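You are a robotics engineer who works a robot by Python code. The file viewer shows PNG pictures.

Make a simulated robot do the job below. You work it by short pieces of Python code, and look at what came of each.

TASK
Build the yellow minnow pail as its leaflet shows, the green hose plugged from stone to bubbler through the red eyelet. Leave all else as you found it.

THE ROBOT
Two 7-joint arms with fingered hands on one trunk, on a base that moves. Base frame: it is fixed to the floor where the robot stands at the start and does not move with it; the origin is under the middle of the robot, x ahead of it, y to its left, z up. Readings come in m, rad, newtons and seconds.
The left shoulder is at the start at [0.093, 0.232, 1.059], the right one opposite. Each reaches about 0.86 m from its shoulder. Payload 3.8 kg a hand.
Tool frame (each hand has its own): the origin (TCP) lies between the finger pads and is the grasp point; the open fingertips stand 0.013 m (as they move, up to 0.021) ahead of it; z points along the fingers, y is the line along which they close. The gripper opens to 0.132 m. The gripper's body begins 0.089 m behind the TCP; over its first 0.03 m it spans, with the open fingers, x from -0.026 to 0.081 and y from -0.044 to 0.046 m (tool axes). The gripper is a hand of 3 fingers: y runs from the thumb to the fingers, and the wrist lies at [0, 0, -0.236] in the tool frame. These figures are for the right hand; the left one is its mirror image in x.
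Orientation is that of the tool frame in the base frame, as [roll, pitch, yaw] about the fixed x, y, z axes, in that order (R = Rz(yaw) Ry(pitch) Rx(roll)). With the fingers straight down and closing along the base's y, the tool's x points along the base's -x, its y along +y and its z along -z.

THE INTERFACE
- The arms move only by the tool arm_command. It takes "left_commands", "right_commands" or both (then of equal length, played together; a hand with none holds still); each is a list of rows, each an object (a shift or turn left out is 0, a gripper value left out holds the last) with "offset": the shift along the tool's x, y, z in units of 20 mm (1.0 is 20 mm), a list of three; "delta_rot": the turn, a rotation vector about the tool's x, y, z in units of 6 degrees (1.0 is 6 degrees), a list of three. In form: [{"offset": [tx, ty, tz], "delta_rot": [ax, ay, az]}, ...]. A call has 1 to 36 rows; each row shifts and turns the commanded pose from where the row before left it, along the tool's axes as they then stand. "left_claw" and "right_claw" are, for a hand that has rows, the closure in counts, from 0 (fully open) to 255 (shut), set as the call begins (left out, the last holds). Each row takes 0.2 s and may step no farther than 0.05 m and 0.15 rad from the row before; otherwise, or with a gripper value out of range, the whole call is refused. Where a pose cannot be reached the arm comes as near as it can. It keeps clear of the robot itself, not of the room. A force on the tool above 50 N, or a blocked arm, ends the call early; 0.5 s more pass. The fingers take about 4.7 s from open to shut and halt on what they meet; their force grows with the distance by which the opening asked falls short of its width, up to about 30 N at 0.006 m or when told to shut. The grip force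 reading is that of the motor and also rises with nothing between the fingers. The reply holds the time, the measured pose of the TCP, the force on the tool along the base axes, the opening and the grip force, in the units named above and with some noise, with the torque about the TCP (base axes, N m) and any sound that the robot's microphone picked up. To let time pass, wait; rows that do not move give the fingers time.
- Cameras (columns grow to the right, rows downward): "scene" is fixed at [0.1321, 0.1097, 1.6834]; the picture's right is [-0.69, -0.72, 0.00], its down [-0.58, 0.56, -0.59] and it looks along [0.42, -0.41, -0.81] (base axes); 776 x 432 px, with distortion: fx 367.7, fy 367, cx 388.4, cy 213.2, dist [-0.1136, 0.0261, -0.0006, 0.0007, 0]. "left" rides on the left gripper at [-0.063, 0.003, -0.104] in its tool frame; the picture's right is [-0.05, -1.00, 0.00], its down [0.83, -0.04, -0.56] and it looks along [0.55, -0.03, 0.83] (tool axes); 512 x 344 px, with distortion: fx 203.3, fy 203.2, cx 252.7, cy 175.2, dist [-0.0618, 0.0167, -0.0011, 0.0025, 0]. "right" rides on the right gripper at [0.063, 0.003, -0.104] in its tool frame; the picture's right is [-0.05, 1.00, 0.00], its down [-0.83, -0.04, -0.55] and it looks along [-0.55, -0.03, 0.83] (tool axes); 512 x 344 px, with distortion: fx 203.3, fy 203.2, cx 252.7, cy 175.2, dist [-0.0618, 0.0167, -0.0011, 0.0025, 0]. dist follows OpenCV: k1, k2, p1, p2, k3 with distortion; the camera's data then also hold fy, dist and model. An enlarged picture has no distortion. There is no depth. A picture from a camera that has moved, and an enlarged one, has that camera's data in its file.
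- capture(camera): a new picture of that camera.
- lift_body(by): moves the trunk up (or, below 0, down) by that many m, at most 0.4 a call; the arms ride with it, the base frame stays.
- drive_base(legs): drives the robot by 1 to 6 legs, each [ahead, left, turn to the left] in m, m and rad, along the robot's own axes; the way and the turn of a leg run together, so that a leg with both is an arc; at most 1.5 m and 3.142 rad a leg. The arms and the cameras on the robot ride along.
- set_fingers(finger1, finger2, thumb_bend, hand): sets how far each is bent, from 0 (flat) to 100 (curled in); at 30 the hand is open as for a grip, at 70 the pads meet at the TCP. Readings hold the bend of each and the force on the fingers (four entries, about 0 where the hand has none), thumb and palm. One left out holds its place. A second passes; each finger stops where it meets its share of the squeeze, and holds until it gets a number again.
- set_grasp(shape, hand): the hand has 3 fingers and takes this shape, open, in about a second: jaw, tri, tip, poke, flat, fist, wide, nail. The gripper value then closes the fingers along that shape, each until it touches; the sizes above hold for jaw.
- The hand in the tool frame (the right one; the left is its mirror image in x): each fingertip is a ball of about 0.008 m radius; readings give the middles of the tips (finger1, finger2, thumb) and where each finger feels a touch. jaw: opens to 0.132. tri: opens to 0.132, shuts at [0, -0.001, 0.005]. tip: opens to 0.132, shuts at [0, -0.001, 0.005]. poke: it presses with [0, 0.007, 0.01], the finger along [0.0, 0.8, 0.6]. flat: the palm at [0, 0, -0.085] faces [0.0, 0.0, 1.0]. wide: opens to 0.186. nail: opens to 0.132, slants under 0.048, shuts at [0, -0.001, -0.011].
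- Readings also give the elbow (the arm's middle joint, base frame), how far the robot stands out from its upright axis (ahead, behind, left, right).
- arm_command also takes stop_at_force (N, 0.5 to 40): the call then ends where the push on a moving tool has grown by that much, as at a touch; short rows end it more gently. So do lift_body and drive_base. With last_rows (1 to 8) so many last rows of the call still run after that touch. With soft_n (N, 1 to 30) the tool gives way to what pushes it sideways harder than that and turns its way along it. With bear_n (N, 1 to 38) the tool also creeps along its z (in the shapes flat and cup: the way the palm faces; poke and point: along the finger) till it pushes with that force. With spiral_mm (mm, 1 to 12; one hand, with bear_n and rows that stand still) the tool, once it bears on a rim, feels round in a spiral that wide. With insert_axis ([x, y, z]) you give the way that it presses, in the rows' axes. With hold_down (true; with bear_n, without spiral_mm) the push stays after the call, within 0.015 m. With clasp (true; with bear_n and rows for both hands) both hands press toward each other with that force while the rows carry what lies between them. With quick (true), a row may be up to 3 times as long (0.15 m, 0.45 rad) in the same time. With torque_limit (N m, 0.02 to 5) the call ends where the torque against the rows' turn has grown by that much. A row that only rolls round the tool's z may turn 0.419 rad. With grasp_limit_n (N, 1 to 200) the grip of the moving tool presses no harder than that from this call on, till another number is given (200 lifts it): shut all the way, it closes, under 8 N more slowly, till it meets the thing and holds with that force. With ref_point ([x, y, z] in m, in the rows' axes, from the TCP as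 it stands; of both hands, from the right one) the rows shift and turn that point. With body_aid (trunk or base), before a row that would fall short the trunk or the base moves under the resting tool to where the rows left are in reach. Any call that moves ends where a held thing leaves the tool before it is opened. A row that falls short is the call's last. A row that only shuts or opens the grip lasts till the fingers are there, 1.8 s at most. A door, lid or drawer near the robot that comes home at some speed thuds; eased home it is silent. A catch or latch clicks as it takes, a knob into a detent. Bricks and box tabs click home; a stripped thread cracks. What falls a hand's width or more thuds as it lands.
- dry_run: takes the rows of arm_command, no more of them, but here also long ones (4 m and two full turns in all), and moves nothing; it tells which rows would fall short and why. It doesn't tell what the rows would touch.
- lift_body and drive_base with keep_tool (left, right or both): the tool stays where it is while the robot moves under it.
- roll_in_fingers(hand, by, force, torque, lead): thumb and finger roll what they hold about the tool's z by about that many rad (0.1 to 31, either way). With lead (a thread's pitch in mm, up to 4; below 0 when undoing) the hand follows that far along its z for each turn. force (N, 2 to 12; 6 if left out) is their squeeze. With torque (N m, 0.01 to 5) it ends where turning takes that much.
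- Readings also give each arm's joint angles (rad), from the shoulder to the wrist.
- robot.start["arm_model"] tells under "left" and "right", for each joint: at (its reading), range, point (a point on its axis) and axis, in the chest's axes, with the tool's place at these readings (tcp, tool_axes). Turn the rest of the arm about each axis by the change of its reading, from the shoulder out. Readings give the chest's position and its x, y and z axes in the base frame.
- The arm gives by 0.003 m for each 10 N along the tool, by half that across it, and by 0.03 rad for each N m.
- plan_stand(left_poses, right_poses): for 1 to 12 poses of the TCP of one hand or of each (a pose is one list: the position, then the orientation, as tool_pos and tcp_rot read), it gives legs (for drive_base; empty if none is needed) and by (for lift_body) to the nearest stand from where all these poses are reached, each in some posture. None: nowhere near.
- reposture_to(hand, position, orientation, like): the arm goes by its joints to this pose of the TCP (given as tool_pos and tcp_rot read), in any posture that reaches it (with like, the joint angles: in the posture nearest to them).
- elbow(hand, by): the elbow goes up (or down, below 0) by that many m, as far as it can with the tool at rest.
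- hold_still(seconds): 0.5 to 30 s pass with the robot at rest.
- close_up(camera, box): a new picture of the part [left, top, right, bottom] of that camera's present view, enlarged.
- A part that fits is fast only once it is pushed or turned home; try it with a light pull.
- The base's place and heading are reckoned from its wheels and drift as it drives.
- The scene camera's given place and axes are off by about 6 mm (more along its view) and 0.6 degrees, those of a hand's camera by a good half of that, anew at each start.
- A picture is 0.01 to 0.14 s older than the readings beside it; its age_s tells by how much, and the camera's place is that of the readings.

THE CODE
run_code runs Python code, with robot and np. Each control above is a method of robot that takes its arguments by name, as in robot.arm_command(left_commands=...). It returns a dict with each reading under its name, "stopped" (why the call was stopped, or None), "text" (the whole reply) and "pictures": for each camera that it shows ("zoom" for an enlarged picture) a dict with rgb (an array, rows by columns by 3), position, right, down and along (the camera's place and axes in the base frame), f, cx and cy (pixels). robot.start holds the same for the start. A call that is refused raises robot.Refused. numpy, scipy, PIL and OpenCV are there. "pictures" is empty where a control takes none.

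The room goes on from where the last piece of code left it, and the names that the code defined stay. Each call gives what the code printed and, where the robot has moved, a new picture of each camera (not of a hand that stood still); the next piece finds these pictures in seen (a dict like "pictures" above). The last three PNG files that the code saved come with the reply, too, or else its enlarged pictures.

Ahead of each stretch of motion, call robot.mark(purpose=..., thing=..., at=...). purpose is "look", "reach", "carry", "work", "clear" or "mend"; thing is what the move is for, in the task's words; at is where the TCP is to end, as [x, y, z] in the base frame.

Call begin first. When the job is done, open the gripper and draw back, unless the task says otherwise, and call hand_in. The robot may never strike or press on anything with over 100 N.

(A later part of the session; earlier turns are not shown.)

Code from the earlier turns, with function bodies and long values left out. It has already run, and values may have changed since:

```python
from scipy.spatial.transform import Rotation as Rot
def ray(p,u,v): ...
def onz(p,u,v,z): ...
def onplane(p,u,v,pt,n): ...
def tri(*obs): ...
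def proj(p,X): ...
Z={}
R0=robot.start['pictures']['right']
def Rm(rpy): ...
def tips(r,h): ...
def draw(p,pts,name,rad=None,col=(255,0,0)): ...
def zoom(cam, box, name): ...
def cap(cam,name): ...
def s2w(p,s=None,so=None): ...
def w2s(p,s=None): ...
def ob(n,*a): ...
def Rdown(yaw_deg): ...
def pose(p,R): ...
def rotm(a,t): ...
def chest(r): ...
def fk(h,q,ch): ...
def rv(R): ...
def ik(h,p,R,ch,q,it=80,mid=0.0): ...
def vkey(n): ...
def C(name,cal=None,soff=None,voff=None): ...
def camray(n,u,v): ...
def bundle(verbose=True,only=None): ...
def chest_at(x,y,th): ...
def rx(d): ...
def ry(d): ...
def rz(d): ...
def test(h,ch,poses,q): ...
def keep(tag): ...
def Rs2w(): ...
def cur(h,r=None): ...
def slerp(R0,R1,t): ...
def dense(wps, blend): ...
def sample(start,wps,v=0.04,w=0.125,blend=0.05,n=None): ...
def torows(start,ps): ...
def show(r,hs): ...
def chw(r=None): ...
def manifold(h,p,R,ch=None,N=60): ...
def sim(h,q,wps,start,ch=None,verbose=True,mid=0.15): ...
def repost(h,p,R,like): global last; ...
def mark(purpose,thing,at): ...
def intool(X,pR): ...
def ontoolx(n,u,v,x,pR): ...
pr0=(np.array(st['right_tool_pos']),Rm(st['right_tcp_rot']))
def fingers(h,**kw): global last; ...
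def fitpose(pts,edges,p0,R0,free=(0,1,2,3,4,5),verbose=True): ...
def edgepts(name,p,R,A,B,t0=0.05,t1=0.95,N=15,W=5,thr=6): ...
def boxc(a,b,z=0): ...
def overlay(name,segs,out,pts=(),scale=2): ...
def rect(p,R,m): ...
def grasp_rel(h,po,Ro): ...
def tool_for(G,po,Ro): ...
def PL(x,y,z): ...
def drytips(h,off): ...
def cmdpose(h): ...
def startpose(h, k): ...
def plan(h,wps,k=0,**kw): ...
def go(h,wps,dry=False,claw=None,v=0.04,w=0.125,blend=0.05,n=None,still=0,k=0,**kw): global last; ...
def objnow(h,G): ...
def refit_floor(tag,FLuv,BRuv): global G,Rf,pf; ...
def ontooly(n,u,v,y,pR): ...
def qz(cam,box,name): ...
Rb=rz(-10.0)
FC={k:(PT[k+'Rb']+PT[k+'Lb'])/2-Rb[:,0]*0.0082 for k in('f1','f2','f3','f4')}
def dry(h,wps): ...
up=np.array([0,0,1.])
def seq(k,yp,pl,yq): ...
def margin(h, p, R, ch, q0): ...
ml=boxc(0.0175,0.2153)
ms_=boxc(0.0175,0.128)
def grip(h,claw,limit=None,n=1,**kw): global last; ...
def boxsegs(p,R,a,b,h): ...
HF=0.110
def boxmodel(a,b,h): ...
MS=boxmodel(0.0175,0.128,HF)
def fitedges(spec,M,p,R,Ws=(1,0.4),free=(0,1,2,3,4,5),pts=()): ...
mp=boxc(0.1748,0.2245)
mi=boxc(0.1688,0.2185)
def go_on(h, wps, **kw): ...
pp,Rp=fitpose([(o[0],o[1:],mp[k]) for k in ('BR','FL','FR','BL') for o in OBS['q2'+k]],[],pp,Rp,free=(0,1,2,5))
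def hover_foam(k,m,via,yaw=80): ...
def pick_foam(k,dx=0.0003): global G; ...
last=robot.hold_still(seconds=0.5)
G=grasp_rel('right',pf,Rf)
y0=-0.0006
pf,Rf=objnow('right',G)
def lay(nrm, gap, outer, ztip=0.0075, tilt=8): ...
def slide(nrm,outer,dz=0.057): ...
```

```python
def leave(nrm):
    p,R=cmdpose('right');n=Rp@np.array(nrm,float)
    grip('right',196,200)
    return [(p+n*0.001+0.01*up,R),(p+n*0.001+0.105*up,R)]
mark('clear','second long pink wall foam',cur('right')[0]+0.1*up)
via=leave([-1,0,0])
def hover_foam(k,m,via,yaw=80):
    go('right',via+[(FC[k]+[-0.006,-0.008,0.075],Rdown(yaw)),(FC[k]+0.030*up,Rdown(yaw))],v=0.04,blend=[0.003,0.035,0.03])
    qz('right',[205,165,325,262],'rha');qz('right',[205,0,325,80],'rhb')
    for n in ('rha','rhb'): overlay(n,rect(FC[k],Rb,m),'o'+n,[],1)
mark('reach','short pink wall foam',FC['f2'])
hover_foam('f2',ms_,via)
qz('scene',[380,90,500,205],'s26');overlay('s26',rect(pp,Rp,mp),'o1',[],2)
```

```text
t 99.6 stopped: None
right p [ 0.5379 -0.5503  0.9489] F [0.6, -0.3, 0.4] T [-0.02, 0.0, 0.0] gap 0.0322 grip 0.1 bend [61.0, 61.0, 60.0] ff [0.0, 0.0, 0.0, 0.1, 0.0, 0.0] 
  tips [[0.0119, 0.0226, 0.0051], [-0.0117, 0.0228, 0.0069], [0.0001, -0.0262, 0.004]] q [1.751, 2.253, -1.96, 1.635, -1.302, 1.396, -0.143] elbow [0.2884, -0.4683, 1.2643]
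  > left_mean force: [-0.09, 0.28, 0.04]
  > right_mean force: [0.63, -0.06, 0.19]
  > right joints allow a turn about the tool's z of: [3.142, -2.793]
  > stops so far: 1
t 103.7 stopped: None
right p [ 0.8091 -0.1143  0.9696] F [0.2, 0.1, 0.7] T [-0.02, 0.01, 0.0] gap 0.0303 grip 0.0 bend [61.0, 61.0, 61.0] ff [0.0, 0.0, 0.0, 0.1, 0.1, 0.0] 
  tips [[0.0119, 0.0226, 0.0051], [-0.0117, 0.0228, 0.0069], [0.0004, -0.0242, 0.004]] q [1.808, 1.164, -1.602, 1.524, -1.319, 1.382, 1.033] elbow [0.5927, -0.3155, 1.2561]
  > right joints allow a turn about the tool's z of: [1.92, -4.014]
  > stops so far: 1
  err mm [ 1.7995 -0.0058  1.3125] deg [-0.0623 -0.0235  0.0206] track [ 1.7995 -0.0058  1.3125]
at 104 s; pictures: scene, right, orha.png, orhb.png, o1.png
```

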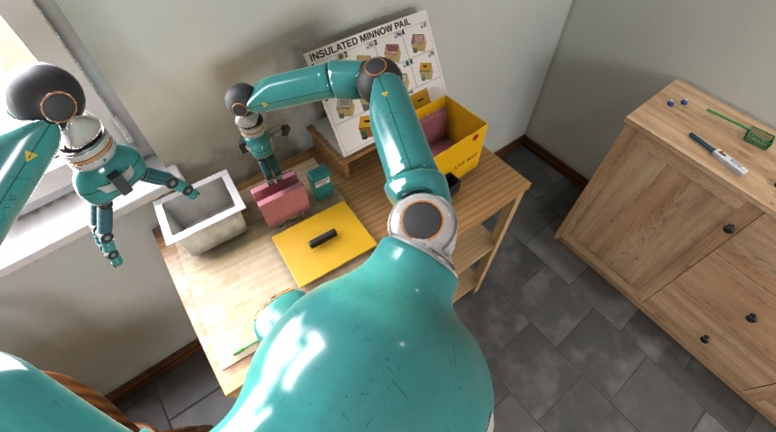

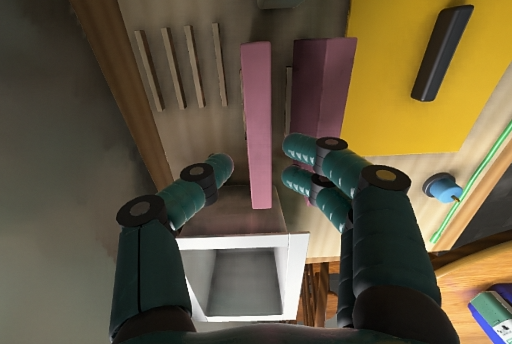

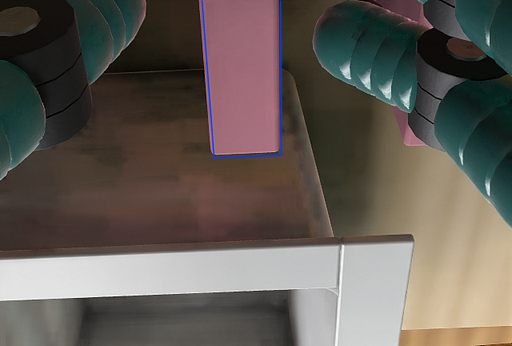

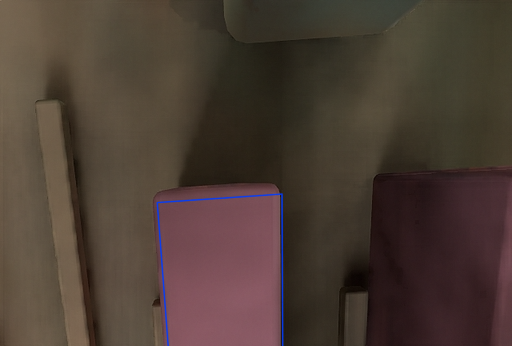

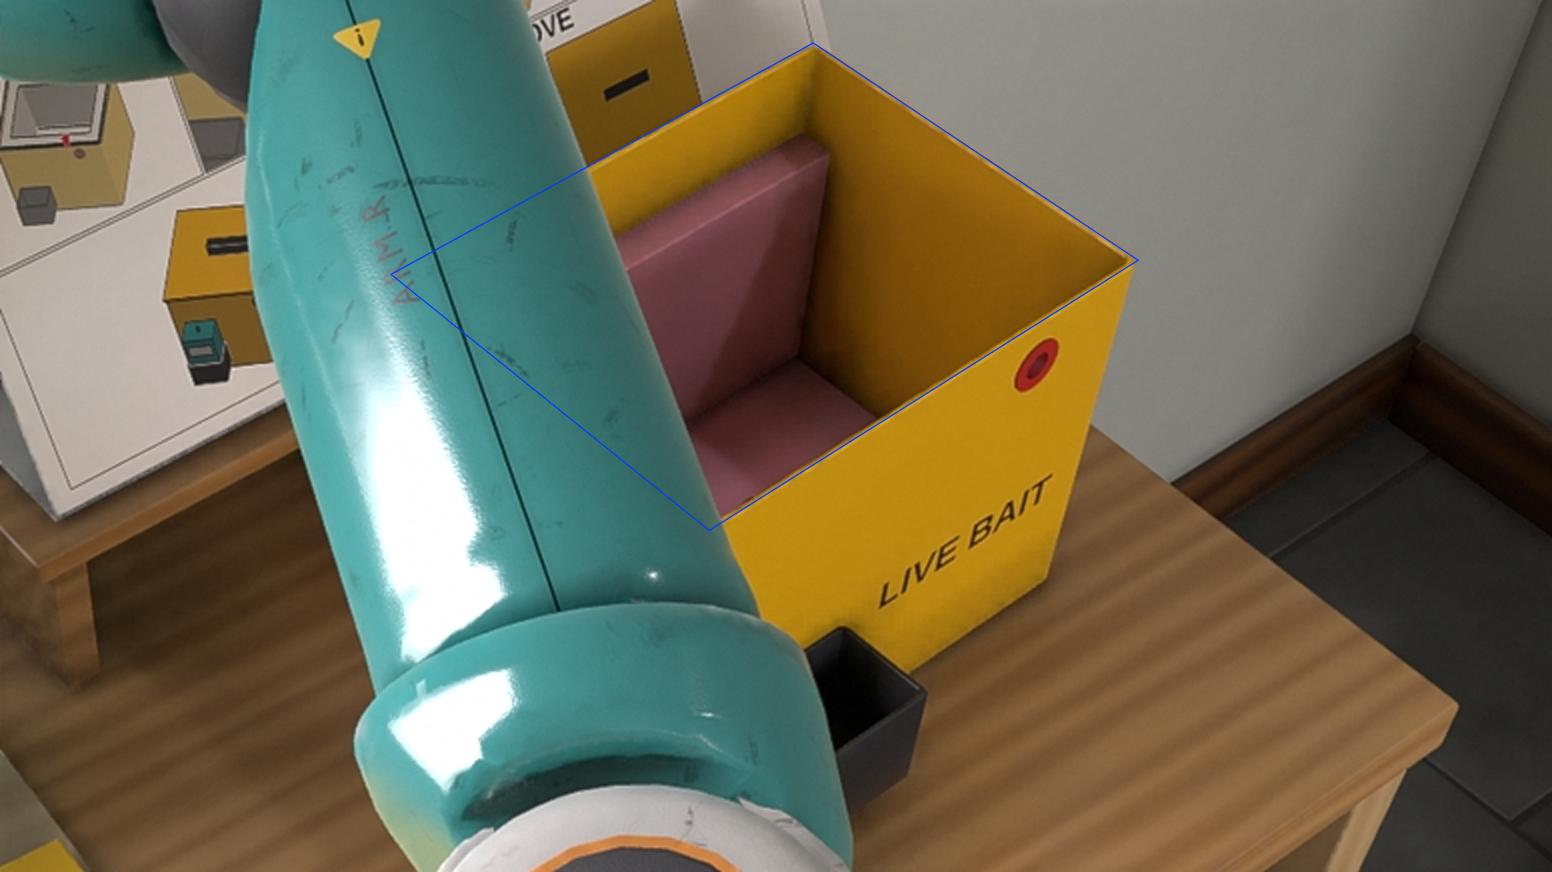

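```python
FC['f2']=FC['f2']+Rb@np.array([0.0004,-0.001,0])
pick_foam('f2',0)
Rs=Rp@rz(-90)
mark('carry','short pink wall foam',PL(0,-0.1,-0.047))
go('right',[tool_for(G,FC['f2']+0.155*up,Rb),tool_for(G,[0.72,-0.30,1.13],rz(-45)),tool_for(G,PL(0,-0.088,HF+0.035),Rs),tool_for(G,PL(0,-0.092,0.078),Rs)],v=0.038,blend=[0.03,0.08,0.02])
pf,Rf=objnow('right',G)
cap('right','R27');overlay('R27',boxsegs(pf,Rf,0.0175,0.128,HF)+rect(pp,Rp,mp)+rect(PL(0.076,0,-0.043),Rp,ml)+rect(PL(-0.076,0,-0.043),Rp,ml),'R27',[],2)
qz('scene',[400,60,520,165],'s27');overlay('s27',boxsegs(pf,Rf,0.0175,0.128,HF),'o1',[],2)
```

```text
t 105.6 stopped: None
right p [ 0.8086 -0.1149  0.935 ] F [-0.2, -0.3, 0.1] T [0.01, 0.0, 0.02] gap 0.0303 grip 0.1 bend [61.0, 61.0, 61.0] ff [0.0, 0.0, 0.1, 0.0, 0.0, 0.0] 
  tips [[0.0119, 0.0226, 0.0051], [-0.0117, 0.0228, 0.0069], [0.0004, -0.0242, 0.004]] q [1.761, 1.148, -1.641, 1.532, -1.344, 1.306, 1.038] elbow [0.596, -0.3163, 1.2419]
  > right joints allow a turn about the tool's z of: [1.92, -4.014]
  > stops so far: 1
  err mm [ 1.0762  0.451  -0.7875] deg [ 0.0505 -0.0434  0.0205] track [ 1.0762  0.451  -0.7875]
t 106.9 stopped: None
right p [ 0.8088 -0.1153  0.9348] F [0.2, 0.2, 0.8] T [0.01, -0.03, -0.01] gap 0.0145 grip 9.3 bend [66.0, 66.0, 65.0] ff [3.4, 4.3, 0.0, 0.0, 7.6, 0.1] 
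  tips [[0.0116, 0.015, 0.0057], [-0.0118, 0.0133, 0.0049], [0.0002, -0.0158, 0.0035]] q [1.761, 1.15, -1.639, 1.532, -1.346, 1.307, 1.038] elbow [0.596, -0.3163, 1.2419]
  > left_mean force: [-0.01, 0.1, -0.14]
  > right_mean force: [-0.07, -0.19, 0.22]
  > right_touch: [[0.0117, 0.0092, 0.0051], [-0.0111, 0.0074, 0.0056], [-0.0002, -0.0106, 0.0037]]
  > right joints allow a turn about the tool's z of: [1.92, -4.014]
  > stops so far: 1
t 111.7 stopped: None
right p [ 0.6103 -0.6495  1.0672] F [-0.2, 0.5, -0.5] T [0.0, 0.01, 0.04] gap 0.0144 grip 8.4 bend [66.0, 66.0, 65.0] ff [3.5, 4.7, 0.0, 0.0, 8.2, 0.0] 
  tips [[0.0116, 0.015, 0.0057], [-0.0118, 0.0141, 0.0066], [0.0002, -0.0158, 0.0035]] q [1.703, 2.011, -1.681, 0.93, -1.239, 1.637, 1.07] elbow [0.3757, -0.4631, 1.2765]
  > right_touch: [[0.0121, 0.0095, 0.0051], [-0.0104, 0.008, 0.0063], [0.0001, -0.0086, 0.0046]]
  > right joints allow a turn about the tool's z of: [1.92, -4.014]
  > stops so far: 1
  err mm [ 1.8675  0.6721 -1.1455] deg [ 0.2391 -0.0177 -0.0778] track [ 1.8675  0.6721 -1.1455]
  obj in pail frame [ 0.0018 -0.0912  0.0769] [ -0.0001   0.2398 -90.0778]
at 112 s; pictures: scene, right, R27.png, o1.png
```

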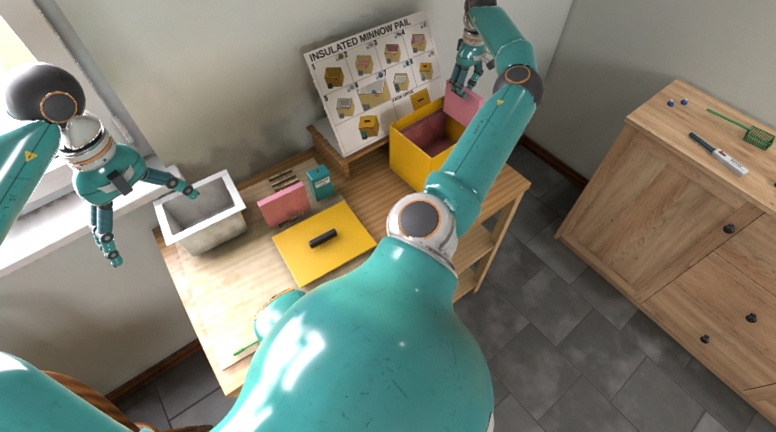

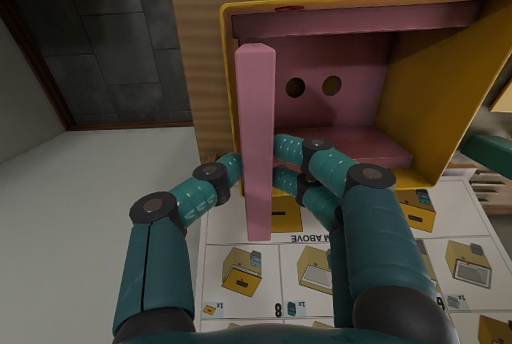

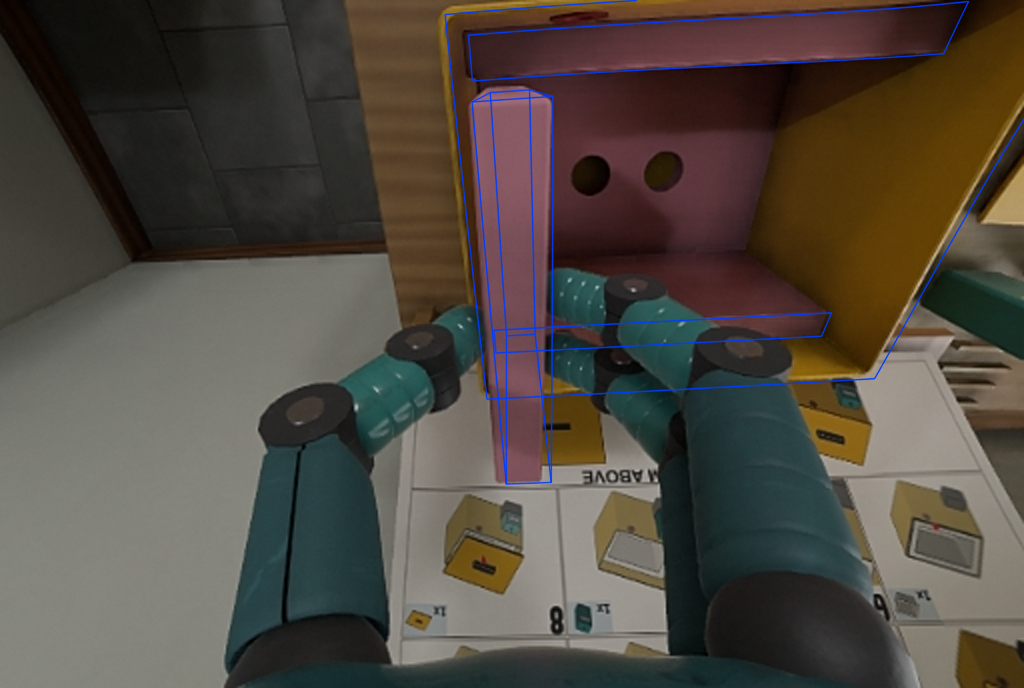

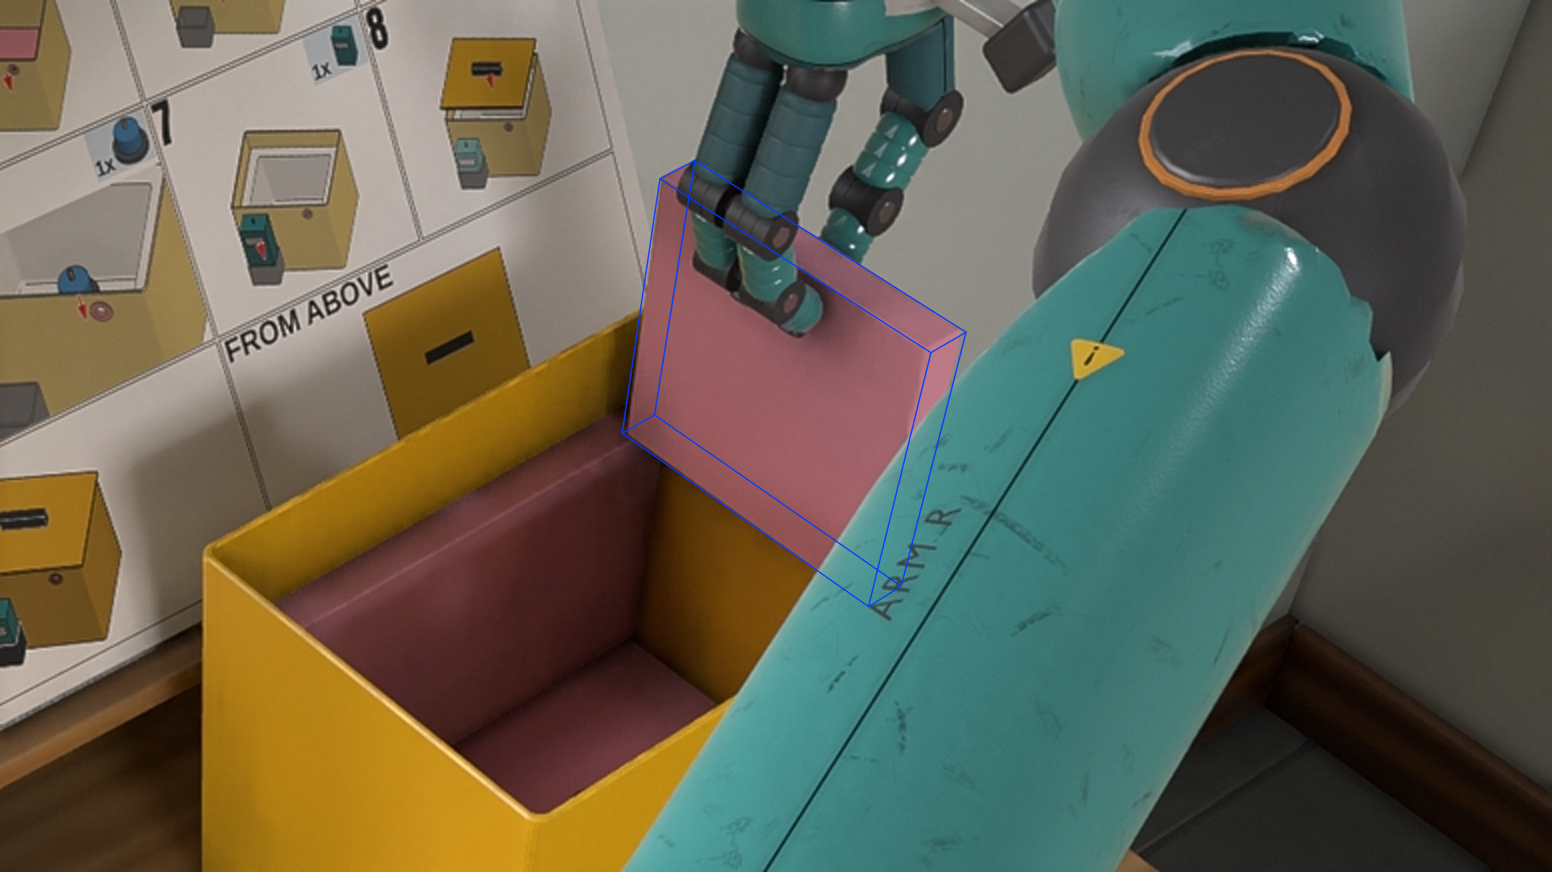

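```python
qz('right',[205,0,305,70],'r27b');qz('right',[215,185,305,250],'r27a')
pts=[('R27',(247.5,240.5),MS['BLt']),('R27',(270.5,240),MS['FLt']),('R27',(235,50),MS['BRt']),('R27',(276,48),MS['FRt'])]
pf,Rf=fitpose(pts,[],pf,Rf,free=(0,1,5))
spec=[('r27a','FLt','FRt',0.02,0.25,8),('r27a','BLt','BRt',0.02,0.25,8),('r27b','FLt','FRt',0.9,0.97,10),('r27b','BLt','BRt',0.9,0.97,10),('r27a','FLt','BLt',0.15,0.85,6),('r27b','FRb','BRb',0.2,0.8,10),
('s27','BLt','BRt',0.7,0.97,3),('s27','FLb','FRb',0.05,0.75,3),('s27','FLt','FLb',0.05,0.85,3)]
pf,Rf,E=fitedges(spec,MS,pf,Rf,Ws=(1.3,0.6,0.3))
G=grasp_rel('right',pf,Rf);objnow('right',G);print(G[0])
for n in ('r27a','r27b'): overlay(n,boxsegs(pf,Rf,0.0175,0.128,HF)+rect(pp,Rp,mp)+rect(PL(-0.076,0,-0.043),Rp,ml),'o'+n,E,2)
```

```text
pose [ 0.6096 -0.6501  1.0714] rpy [ -0.0001   0.2398 -95.9268] rms 0.2773568008769419 max 0.4359394517107623
pose [ 0.6102 -0.6502  1.0712] rpy [ -0.4215   1.1691 -95.8605] rms 0.3636052894704576 max 1.1981887176478743
pose [ 0.6116 -0.6502  1.0706] rpy [ -1.0774   0.7323 -95.8966] rms 0.38127571634635243 max 1.0344776629612644
pose [ 0.6121 -0.6502  1.0702] rpy [ -0.8223   0.3039 -95.7929] rms 0.15410739758265532 max 0.6383039326579388
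  obj in pail frame [ 0.004  -0.093   0.0756] [ -0.8223   0.3039 -91.5782]
[-0.0019 -0.0005 -0.003 ]
at 112 s; pictures: or27a.png, or27b.png
```

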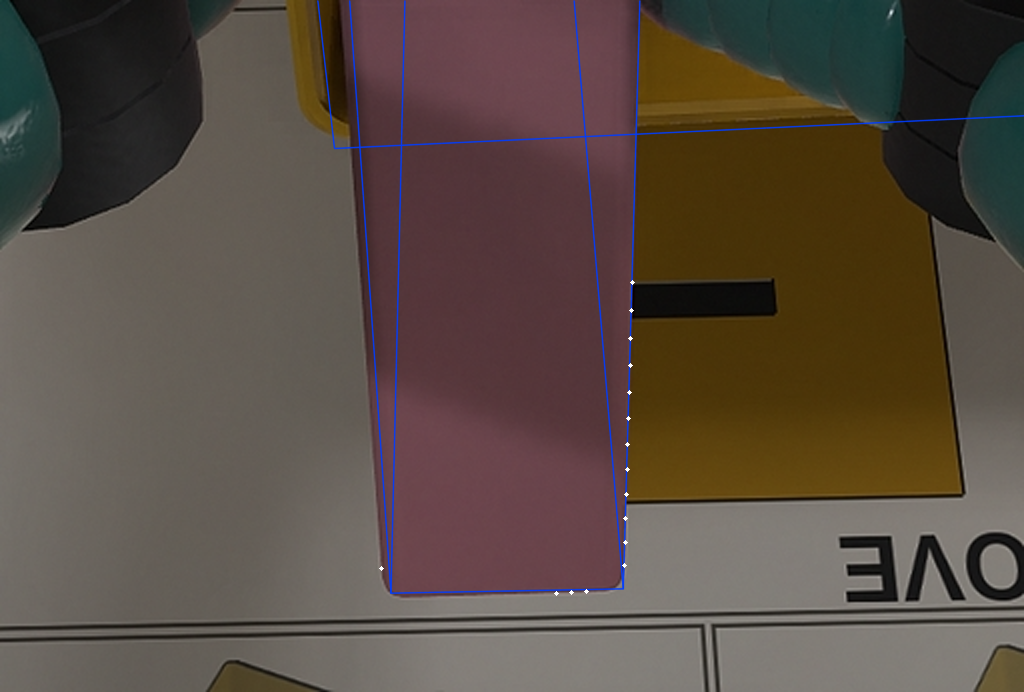

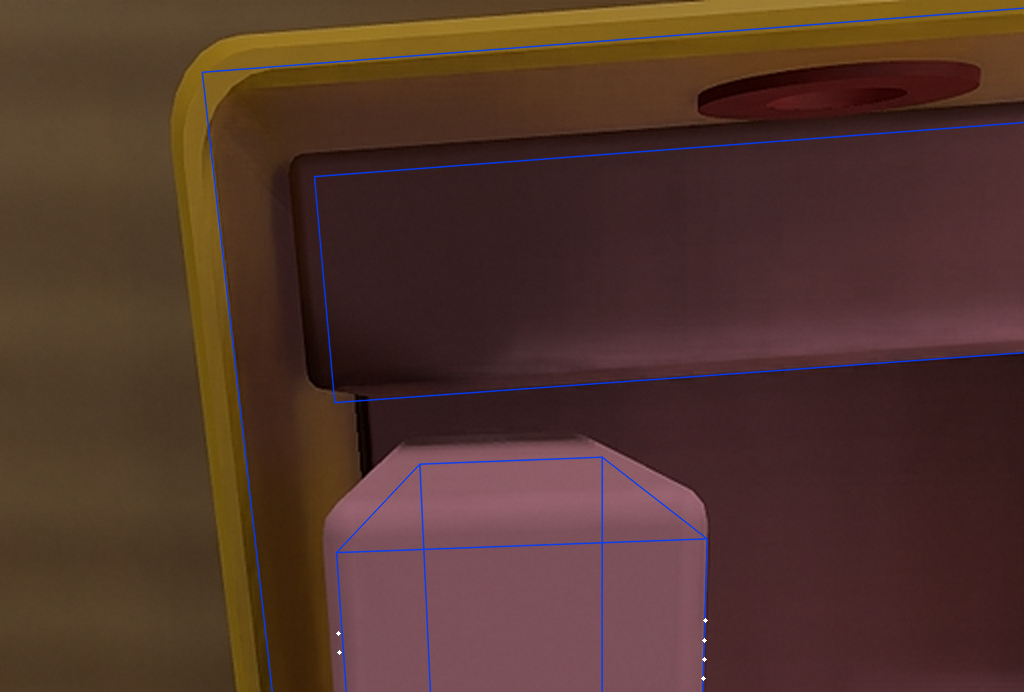

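```python
pf=PL(0.0024,-0.0932,0.0765);Rf=Rp@Rot.from_euler('xyz',[-0.2,0.4,-91.65],degrees=True).as_matrix()
G=grasp_rel('right',pf,Rf)
go('right',[tool_for(G,PL(0,-0.095,0.074),Rs),tool_for(G,PL(0,-0.098,0.055),Rs),tool_for(G,PL(0,-0.1003,0.019),Rs)],v=0.005,w=0.04,blend=[0.001,0.01],stop_at_force=3)
pf,Rf=objnow('right',G)
zoom('scene',[400,70,500,165],'s28')
qz('right',[195,0,315,80],'r28a');qz('right',[190,130,330,270],'r28b')
for n in ('r28a','r28b'): overlay(n,rect(pp,Rp,mp)+rect(pp,Rp,mi)+rect(pf,Rf,ms_),'o'+n,[],1)
```

```text
t 114.9 stopped: None
right p [ 0.6072 -0.6575  1.0093] F [0.6, 0.1, -0.7] T [-0.01, -0.01, -0.04] gap 0.0144 grip 9.1 bend [66.0, 66.0, 65.0] ff [3.5, 4.5, 0.0, 0.0, 8.2, 0.0] 
  tips [[0.0116, 0.015, 0.0057], [-0.0118, 0.0141, 0.0066], [0.0002, -0.0158, 0.0035]] q [1.6, 2.004, -1.82, 0.977, -1.086, 1.436, 1.018] elbow [0.3725, -0.4656, 1.2695]
  > right_touch: [[0.012, 0.0088, 0.0049], [-0.0112, 0.0081, 0.0055], [0.0003, -0.0092, 0.0049]]
  > right joints allow a turn about the tool's z of: [1.92, -4.014]
  > stops so far: 1
  err mm [-0.2134 -1.0446 -0.3937] deg [ 0.0463 -0.1    -0.275 ] track [-0.2134 -1.0446 -0.3937]
  obj in pail frame [-0.0001 -0.1014  0.0186] [  0.0962   0.0537 -90.275 ]
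at 115 s; pictures: scene, right, s28.png, or28a.png, or28b.png
```

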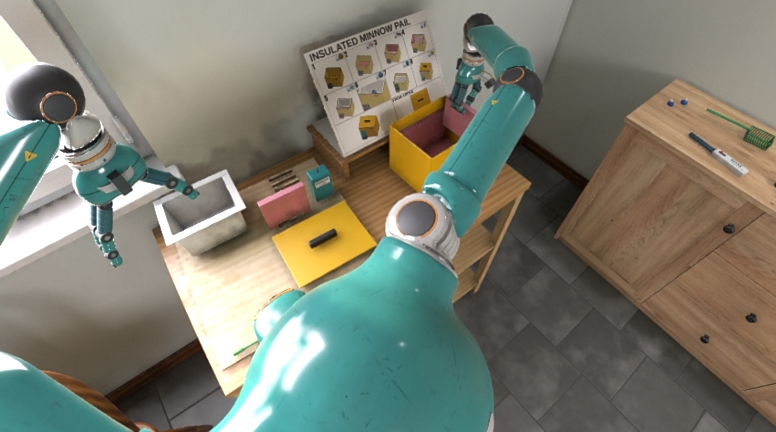

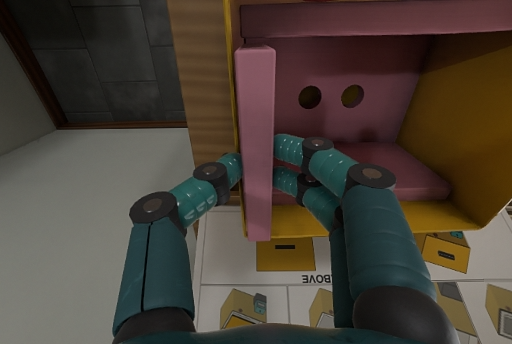

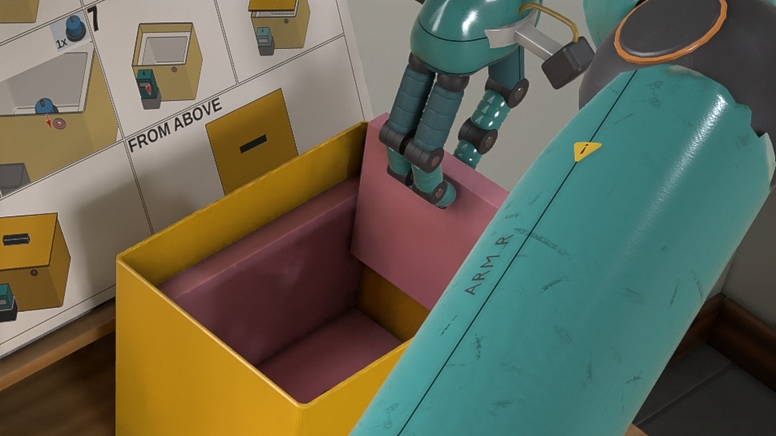

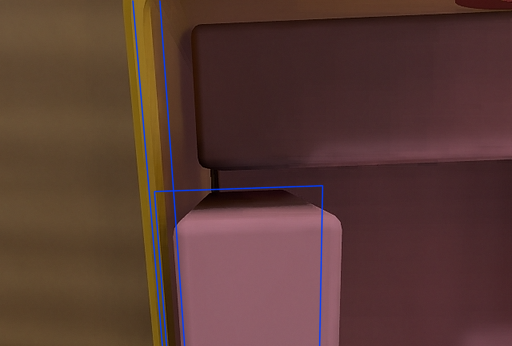

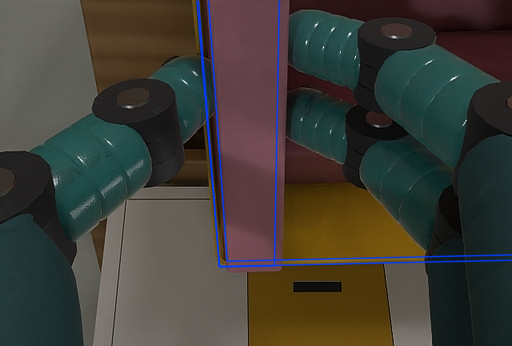

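```python
pr=(np.array(last['right_tool_pos']),Rm(last['right_tcp_rot']))
print(intool(Z['r28a']['position'],pr),pr[1].T@Z['r28a']['along'],intool(R0['position'],pr0),pr0[1].T@R0['along'])
lay([0,-1,0],0.003,[2],ztip=0.008)
ff=last['right_finger forces'];print('net',ff[0]+ff[1]-ff[4])
```

```text
[ 0.0615  0.0044 -0.1029] [-0.555  -0.0274  0.8314] [ 0.0615  0.0043 -0.1043] [-0.5551 -0.0305  0.8312]
t 116.3 stopped: None
right p [ 0.6078 -0.6602  1.0036] F [1.0, 1.3, 0.5] T [0.12, 0.0, 0.0] gap 0.0145 grip 3.1 bend [66.0, 66.0, 65.0] ff [1.8, 3.5, 0.1, 0.0, 4.0, 0.1] 
  tips [[0.0116, 0.015, 0.0057], [-0.012, 0.0133, 0.005], [0.0001, -0.0162, 0.0038]] q [1.583, 2.066, -1.772, 1.171, -1.262, 1.342, 1.171] elbow [0.3557, -0.4674, 1.2759]
  > left_mean force: [-0.01, -0.09, -0.25]
  > right_mean force: [0.17, 1.5, 0.53]
  > right_touch: [[0.0123, 0.0092, 0.0064], [-0.0107, 0.0082, 0.006], [-0.0007, -0.0099, 0.0042]]
  > right joints allow a turn about the tool's z of: [1.745, -4.189]
  > stops so far: 1
  err mm [ 0.883  -0.0384 -0.1592] deg [ 0.0792 -0.2481  0.1946] track [ 0.6168 -0.5153 -0.1503]
net 1.2999999999999998
at 116 s; pictures: scene, right
```

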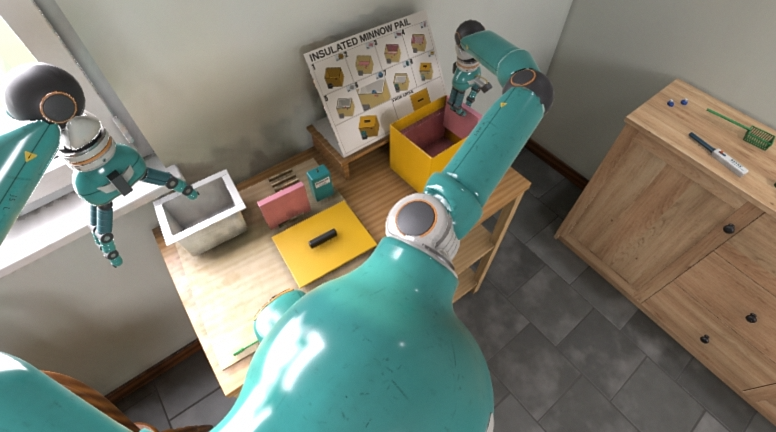

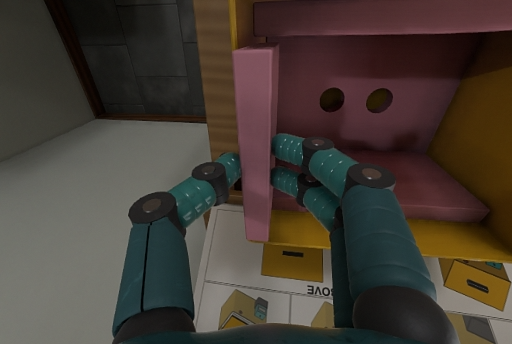

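```python
slide([0,-1,0],[2],dz=0.056)
zoom('scene',[385,85,505,195],'s29');
```

```text
t 117.2 stopped: None
right p [ 0.6077 -0.6601  1.0036] F [0.3, 1.5, 0.4] T [-0.01, -0.01, -0.01] gap 0.0247 grip 0.9 bend [65.0, 66.0, 62.0] ff [0.6, 0.8, 0.0, 0.0, 0.1, 0.1] 
  tips [[0.0119, 0.0159, 0.0061], [-0.012, 0.0146, 0.0058], [0.0005, -0.0231, 0.0039]] q [1.583, 2.066, -1.772, 1.173, -1.262, 1.342, 1.171] elbow [0.3557, -0.4674, 1.2759]
  > left_mean force: [-0.06, 0.05, -0.19]
  > right_mean force: [-0.08, 1.58, 0.59]
  > right_touch: [[0.012, 0.0089, 0.0068], [-0.0113, 0.0079, 0.0061], -]
  > stops so far: 1
t 119.1 stopped: None
right p [ 0.6073 -0.6603  0.947 ] F [0.2, 0.7, 1.6] T [0.03, -0.01, 0.0] gap 0.0325 grip 0.1 bend [65.0, 66.0, 57.0] ff [0.4, 0.6, 0.1, 0.2, 0.0, 0.1] 
  tips [[0.0124, 0.0151, 0.0067], [-0.012, 0.0146, 0.0058], [-0.0005, -0.0313, 0.0043]] q [1.497, 2.016, -1.888, 1.19, -1.159, 1.155, 1.168] elbow [0.3693, -0.4648, 1.2705]
  > right_touch: [[0.0125, 0.0078, 0.0071], [-0.0112, 0.0075, 0.0064], -]
  > right joints allow a turn about the tool's z of: [1.745, -4.189]
  > stops so far: 1
  err mm [ 0.1133 -0.638  -0.2306] deg [-0.0128 -0.2352  0.0395] track [ 0.1133 -0.638  -0.2306]
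at 119 s; pictures: scene, right, s29.png
```

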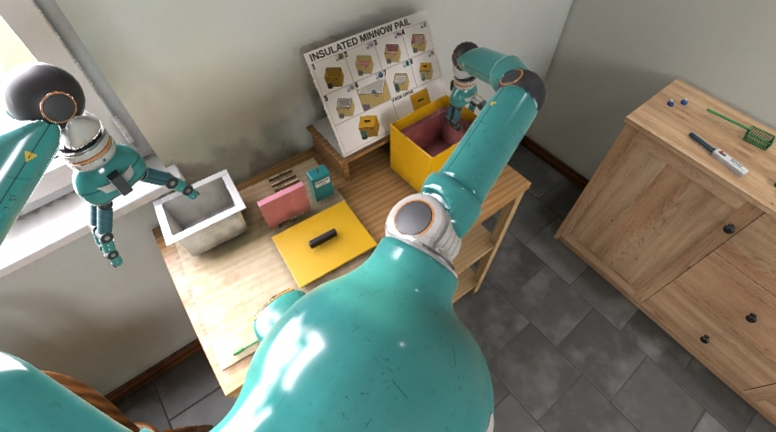

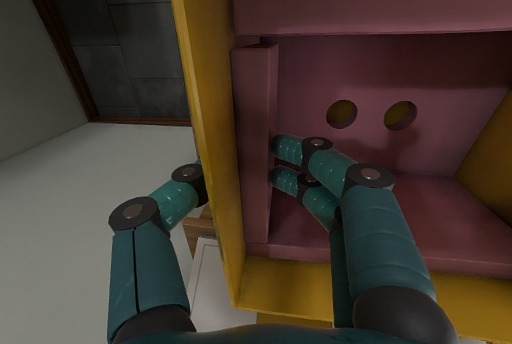

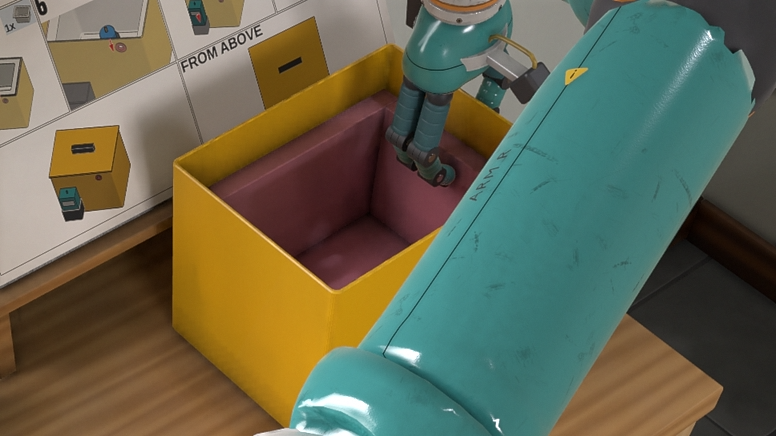

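```python
mark('clear','short pink wall foam',cur('right')[0]+0.1*up)
via=leave([0,-1,0])
mark('reach','second short pink wall foam',FC['f1'])
hover_foam('f1',ms_,via)
def fitpail(name,which=(('BL','BR',0.05,0.95),('BR','FR',0.05,0.95))):
    global pp,Rp
    E=[]
    for a,b,t0,t1 in which: E+=edgepts(name,pp,Rp,mp[a],mp[b],t0,t1,W=6,thr=3)
    return fitpose([],E,pp,Rp,free=(0,1,5))
qz('scene',[380,90,500,205],'s30')
a=fitpail('s26',(('BL','BR',0.55,0.95),('BR','FR',0.05,0.95)));b=fitpail('s30',(('BL','BR',0.55,0.95),('BR','FR',0.05,0.95)));print(pp)
overlay('s30',rect(pp,Rp,mp),'o1',[],2)
```

```text
t 119.8 stopped: None
right p [ 0.6071 -0.6606  0.947 ] F [0.1, 0.6, 0.7] T [0.01, -0.03, 0.02] gap 0.0282 grip 0.0 bend [64.0, 65.0, 57.0] ff [0.0, 0.0, 0.0, 0.0, 0.0, 0.0] 
  tips [[0.0122, 0.0169, 0.0064], [-0.0127, 0.0158, 0.0066], [0.0003, -0.0307, 0.0052]] q [1.497, 2.016, -1.888, 1.189, -1.159, 1.155, 1.168] elbow [0.3693, -0.4648, 1.2705]
  > left_mean force: [0.02, -0.03, -0.05]
  > right_mean force: [0.31, 0.35, 0.25]
  > right joints allow a turn about the tool's z of: [1.745, -4.189]
  > stops so far: 1
t 124.1 stopped: None
right p [ 0.7602 -0.1032  0.9684] F [-0.1, -0.5, -0.4] T [-0.01, -0.06, 0.0] gap 0.0298 grip 0.1 bend [60.0, 61.0, 61.0] ff [0.1, 0.0, 0.1, 0.1, 0.0, 0.0] 
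  tips [[0.0121, 0.0246, 0.0061], [-0.0118, 0.0224, 0.0058], [0.0002, -0.0249, 0.0043]] q [1.758, 1.243, -1.506, 1.761, -1.379, 1.398, 1.199] elbow [0.5796, -0.3363, 1.2499]
  > right joints allow a turn about the tool's z of: [1.745, -4.189]
  > stops so far: 1
  err mm [1.6777 2.103  0.3698] deg [-0.0722 -0.08    0.0779] track [1.6777 2.103  0.3698]
pose [ 0.6153 -0.5551  0.9945] rpy [ 0.      0.     -5.0404] rms 0.5088857382785579 max 1.2048134727058413
pose [ 0.6147 -0.5576  0.9945] rpy [ 0.      0.     -4.7773] rms 0.6263436190116354 max 1.917167483934384
[ 0.615  -0.5572  0.9945]
at 124 s; pictures: scene, right, orha.png, orhb.png, o1.png
```

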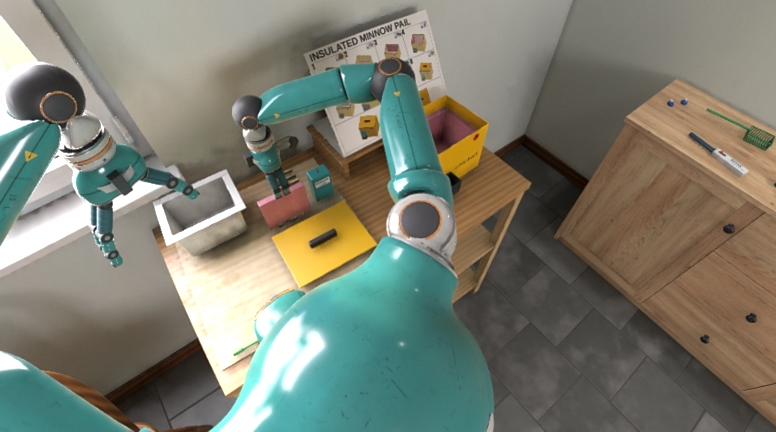

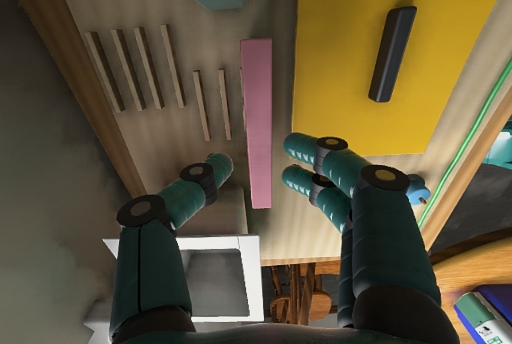

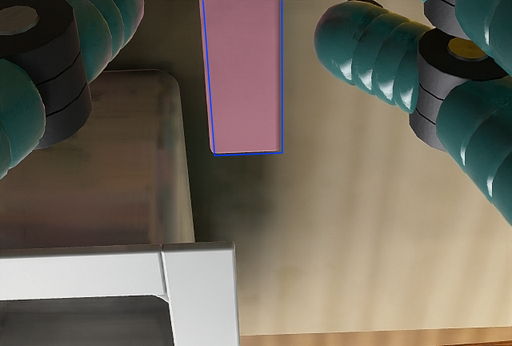

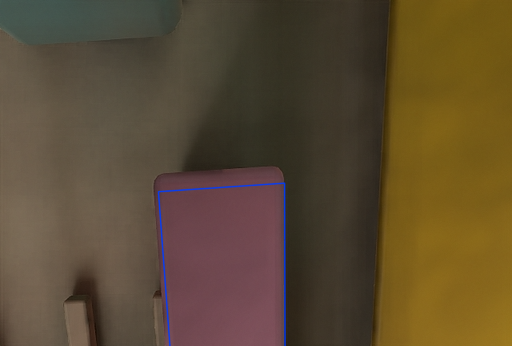

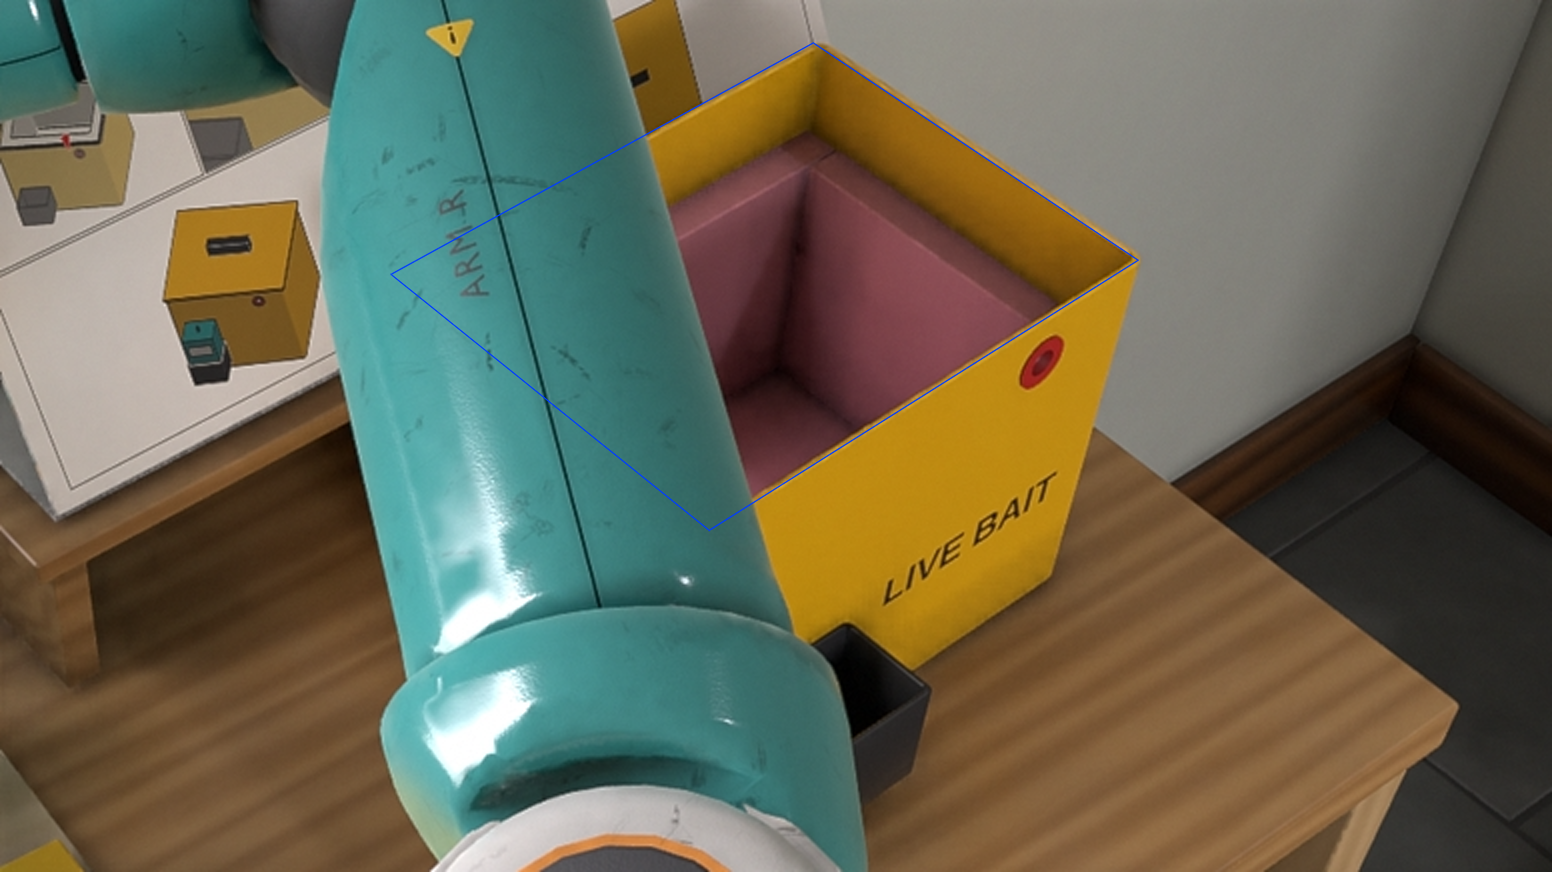

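```python
pp=pp-Rp[:,1]*0.0027
FC['f1']=FC['f1']+Rb@np.array([0.0003,-0.0012,0])
pick_foam('f1',-0.0005)
G=(G[0],rotm([0,0,1],np.radians(1.2))@G[1])
MS=boxmodel(0.018,0.1293,HF);ms_=boxc(0.018,0.1293);ml=boxc(0.018,0.2158)
mark('carry','second short pink wall foam',PL(0,0.1,-0.047))
go('right',[tool_for(G,FC['f1']+0.165*up,rz(-11.2)),tool_for(G,[0.70,-0.26,1.135],rz(-50)),tool_for(G,PL(-0.001,0.088,HF+0.035),Rs),tool_for(G,PL(-0.001,0.090,0.078),Rs)],v=0.038,blend=[0.035,0.08,0.02])
pf,Rf=objnow('right',G)
cap('right','R31')
qz('right',[215,0,315,70],'r31b');qz('right',[215,185,305,250],'r31a')
for n in ('r31a','r31b'): overlay(n,boxsegs(pf,Rf,0.018,0.1293,HF)+rect(pp,Rp,mp)+rect(PL(-0.0755,0,-0.043),Rp,ml),'o'+n,[],2)
qz('scene',[370,70,490,175],'s31');overlay('s31',boxsegs(pf,Rf,0.018,0.1293,HF),'o1',[],2)
```

```text
t 125.9 stopped: None
right p [ 0.7572 -0.1065  0.9349] F [1.0, 0.2, 0.9] T [0.02, 0.0, 0.04] gap 0.0298 grip 0.0 bend [60.0, 61.0, 61.0] ff [0.1, 0.0, 0.1, 0.0, 0.0, 0.0] 
  tips [[0.0121, 0.0246, 0.0061], [-0.0118, 0.0224, 0.0058], [0.0002, -0.0249, 0.0043]] q [1.698, 1.236, -1.525, 1.775, -1.429, 1.339, 1.21] elbow [0.5811, -0.338, 1.2358]
  > right joints allow a turn about the tool's z of: [1.745, -4.189]
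  > stops so far: 1
  err mm [-0.9333 -0.035  -0.6302] deg [ 0.0406 -0.0998  0.0778] track [-0.9333 -0.035  -0.6302]
t 127.1 stopped: None
right p [ 0.7574 -0.1066  0.935 ] F [-0.5, -0.5, 0.2] T [-0.01, 0.05, -0.02] gap 0.0131 grip 9.0 bend [66.0, 65.0, 66.0] ff [4.8, 3.9, 0.0, 0.0, 8.8, 0.0] 
  tips [[0.0119, 0.0152, 0.0053], [-0.0119, 0.0157, 0.0049], [0.0002, -0.0147, 0.0035]] q [1.698, 1.236, -1.525, 1.775, -1.429, 1.339, 1.21] elbow [0.5811, -0.338, 1.2358]
  > left_mean force: [-0.16, -0.05, -0.07]
  > right_mean force: [-0.13, -0.2, 0.08]
  > right_touch: [[0.0109, 0.0091, 0.0051], [-0.0122, 0.0095, 0.0052], [-0.0007, -0.008, 0.0036]]
  > right joints allow a turn about the tool's z of: [1.745, -4.189]
  > stops so far: 1
t 131.3 stopped: None
right p [ 0.6202 -0.47    1.0699] F [-1.0, 0.5, 0.6] T [-0.01, 0.01, 0.02] gap 0.0131 grip 8.5 bend [66.0, 66.0, 66.0] ff [4.9, 4.6, 0.0, 0.0, 9.5, 0.0] 
  tips [[0.0119, 0.0152, 0.0053], [-0.0116, 0.0149, 0.005], [0.0002, -0.0147, 0.0035]] q [1.855, 2.173, -1.595, 1.731, -1.297, 1.658, 1.716] elbow [0.3233, -0.4697, 1.2708]
  > right_touch: [[0.0111, 0.0095, 0.0051], [-0.0123, 0.0103, 0.0048], [0.0002, -0.009, 0.004]]
  > right joints allow a turn about the tool's z of: [1.222, -4.712]
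  > stops so far: 1
  err mm [-0.0441 -1.2372  1.0973] deg [0.0067 0.1125 0.2116] track [-0.0441 -1.2372  1.0973]
  obj in pail frame [-0.0009  0.0888  0.0791] [ -0.1127  -0.0013 -89.7884]
at 131 s; pictures: scene, right, or31a.png, or31b.png, o1.png
```

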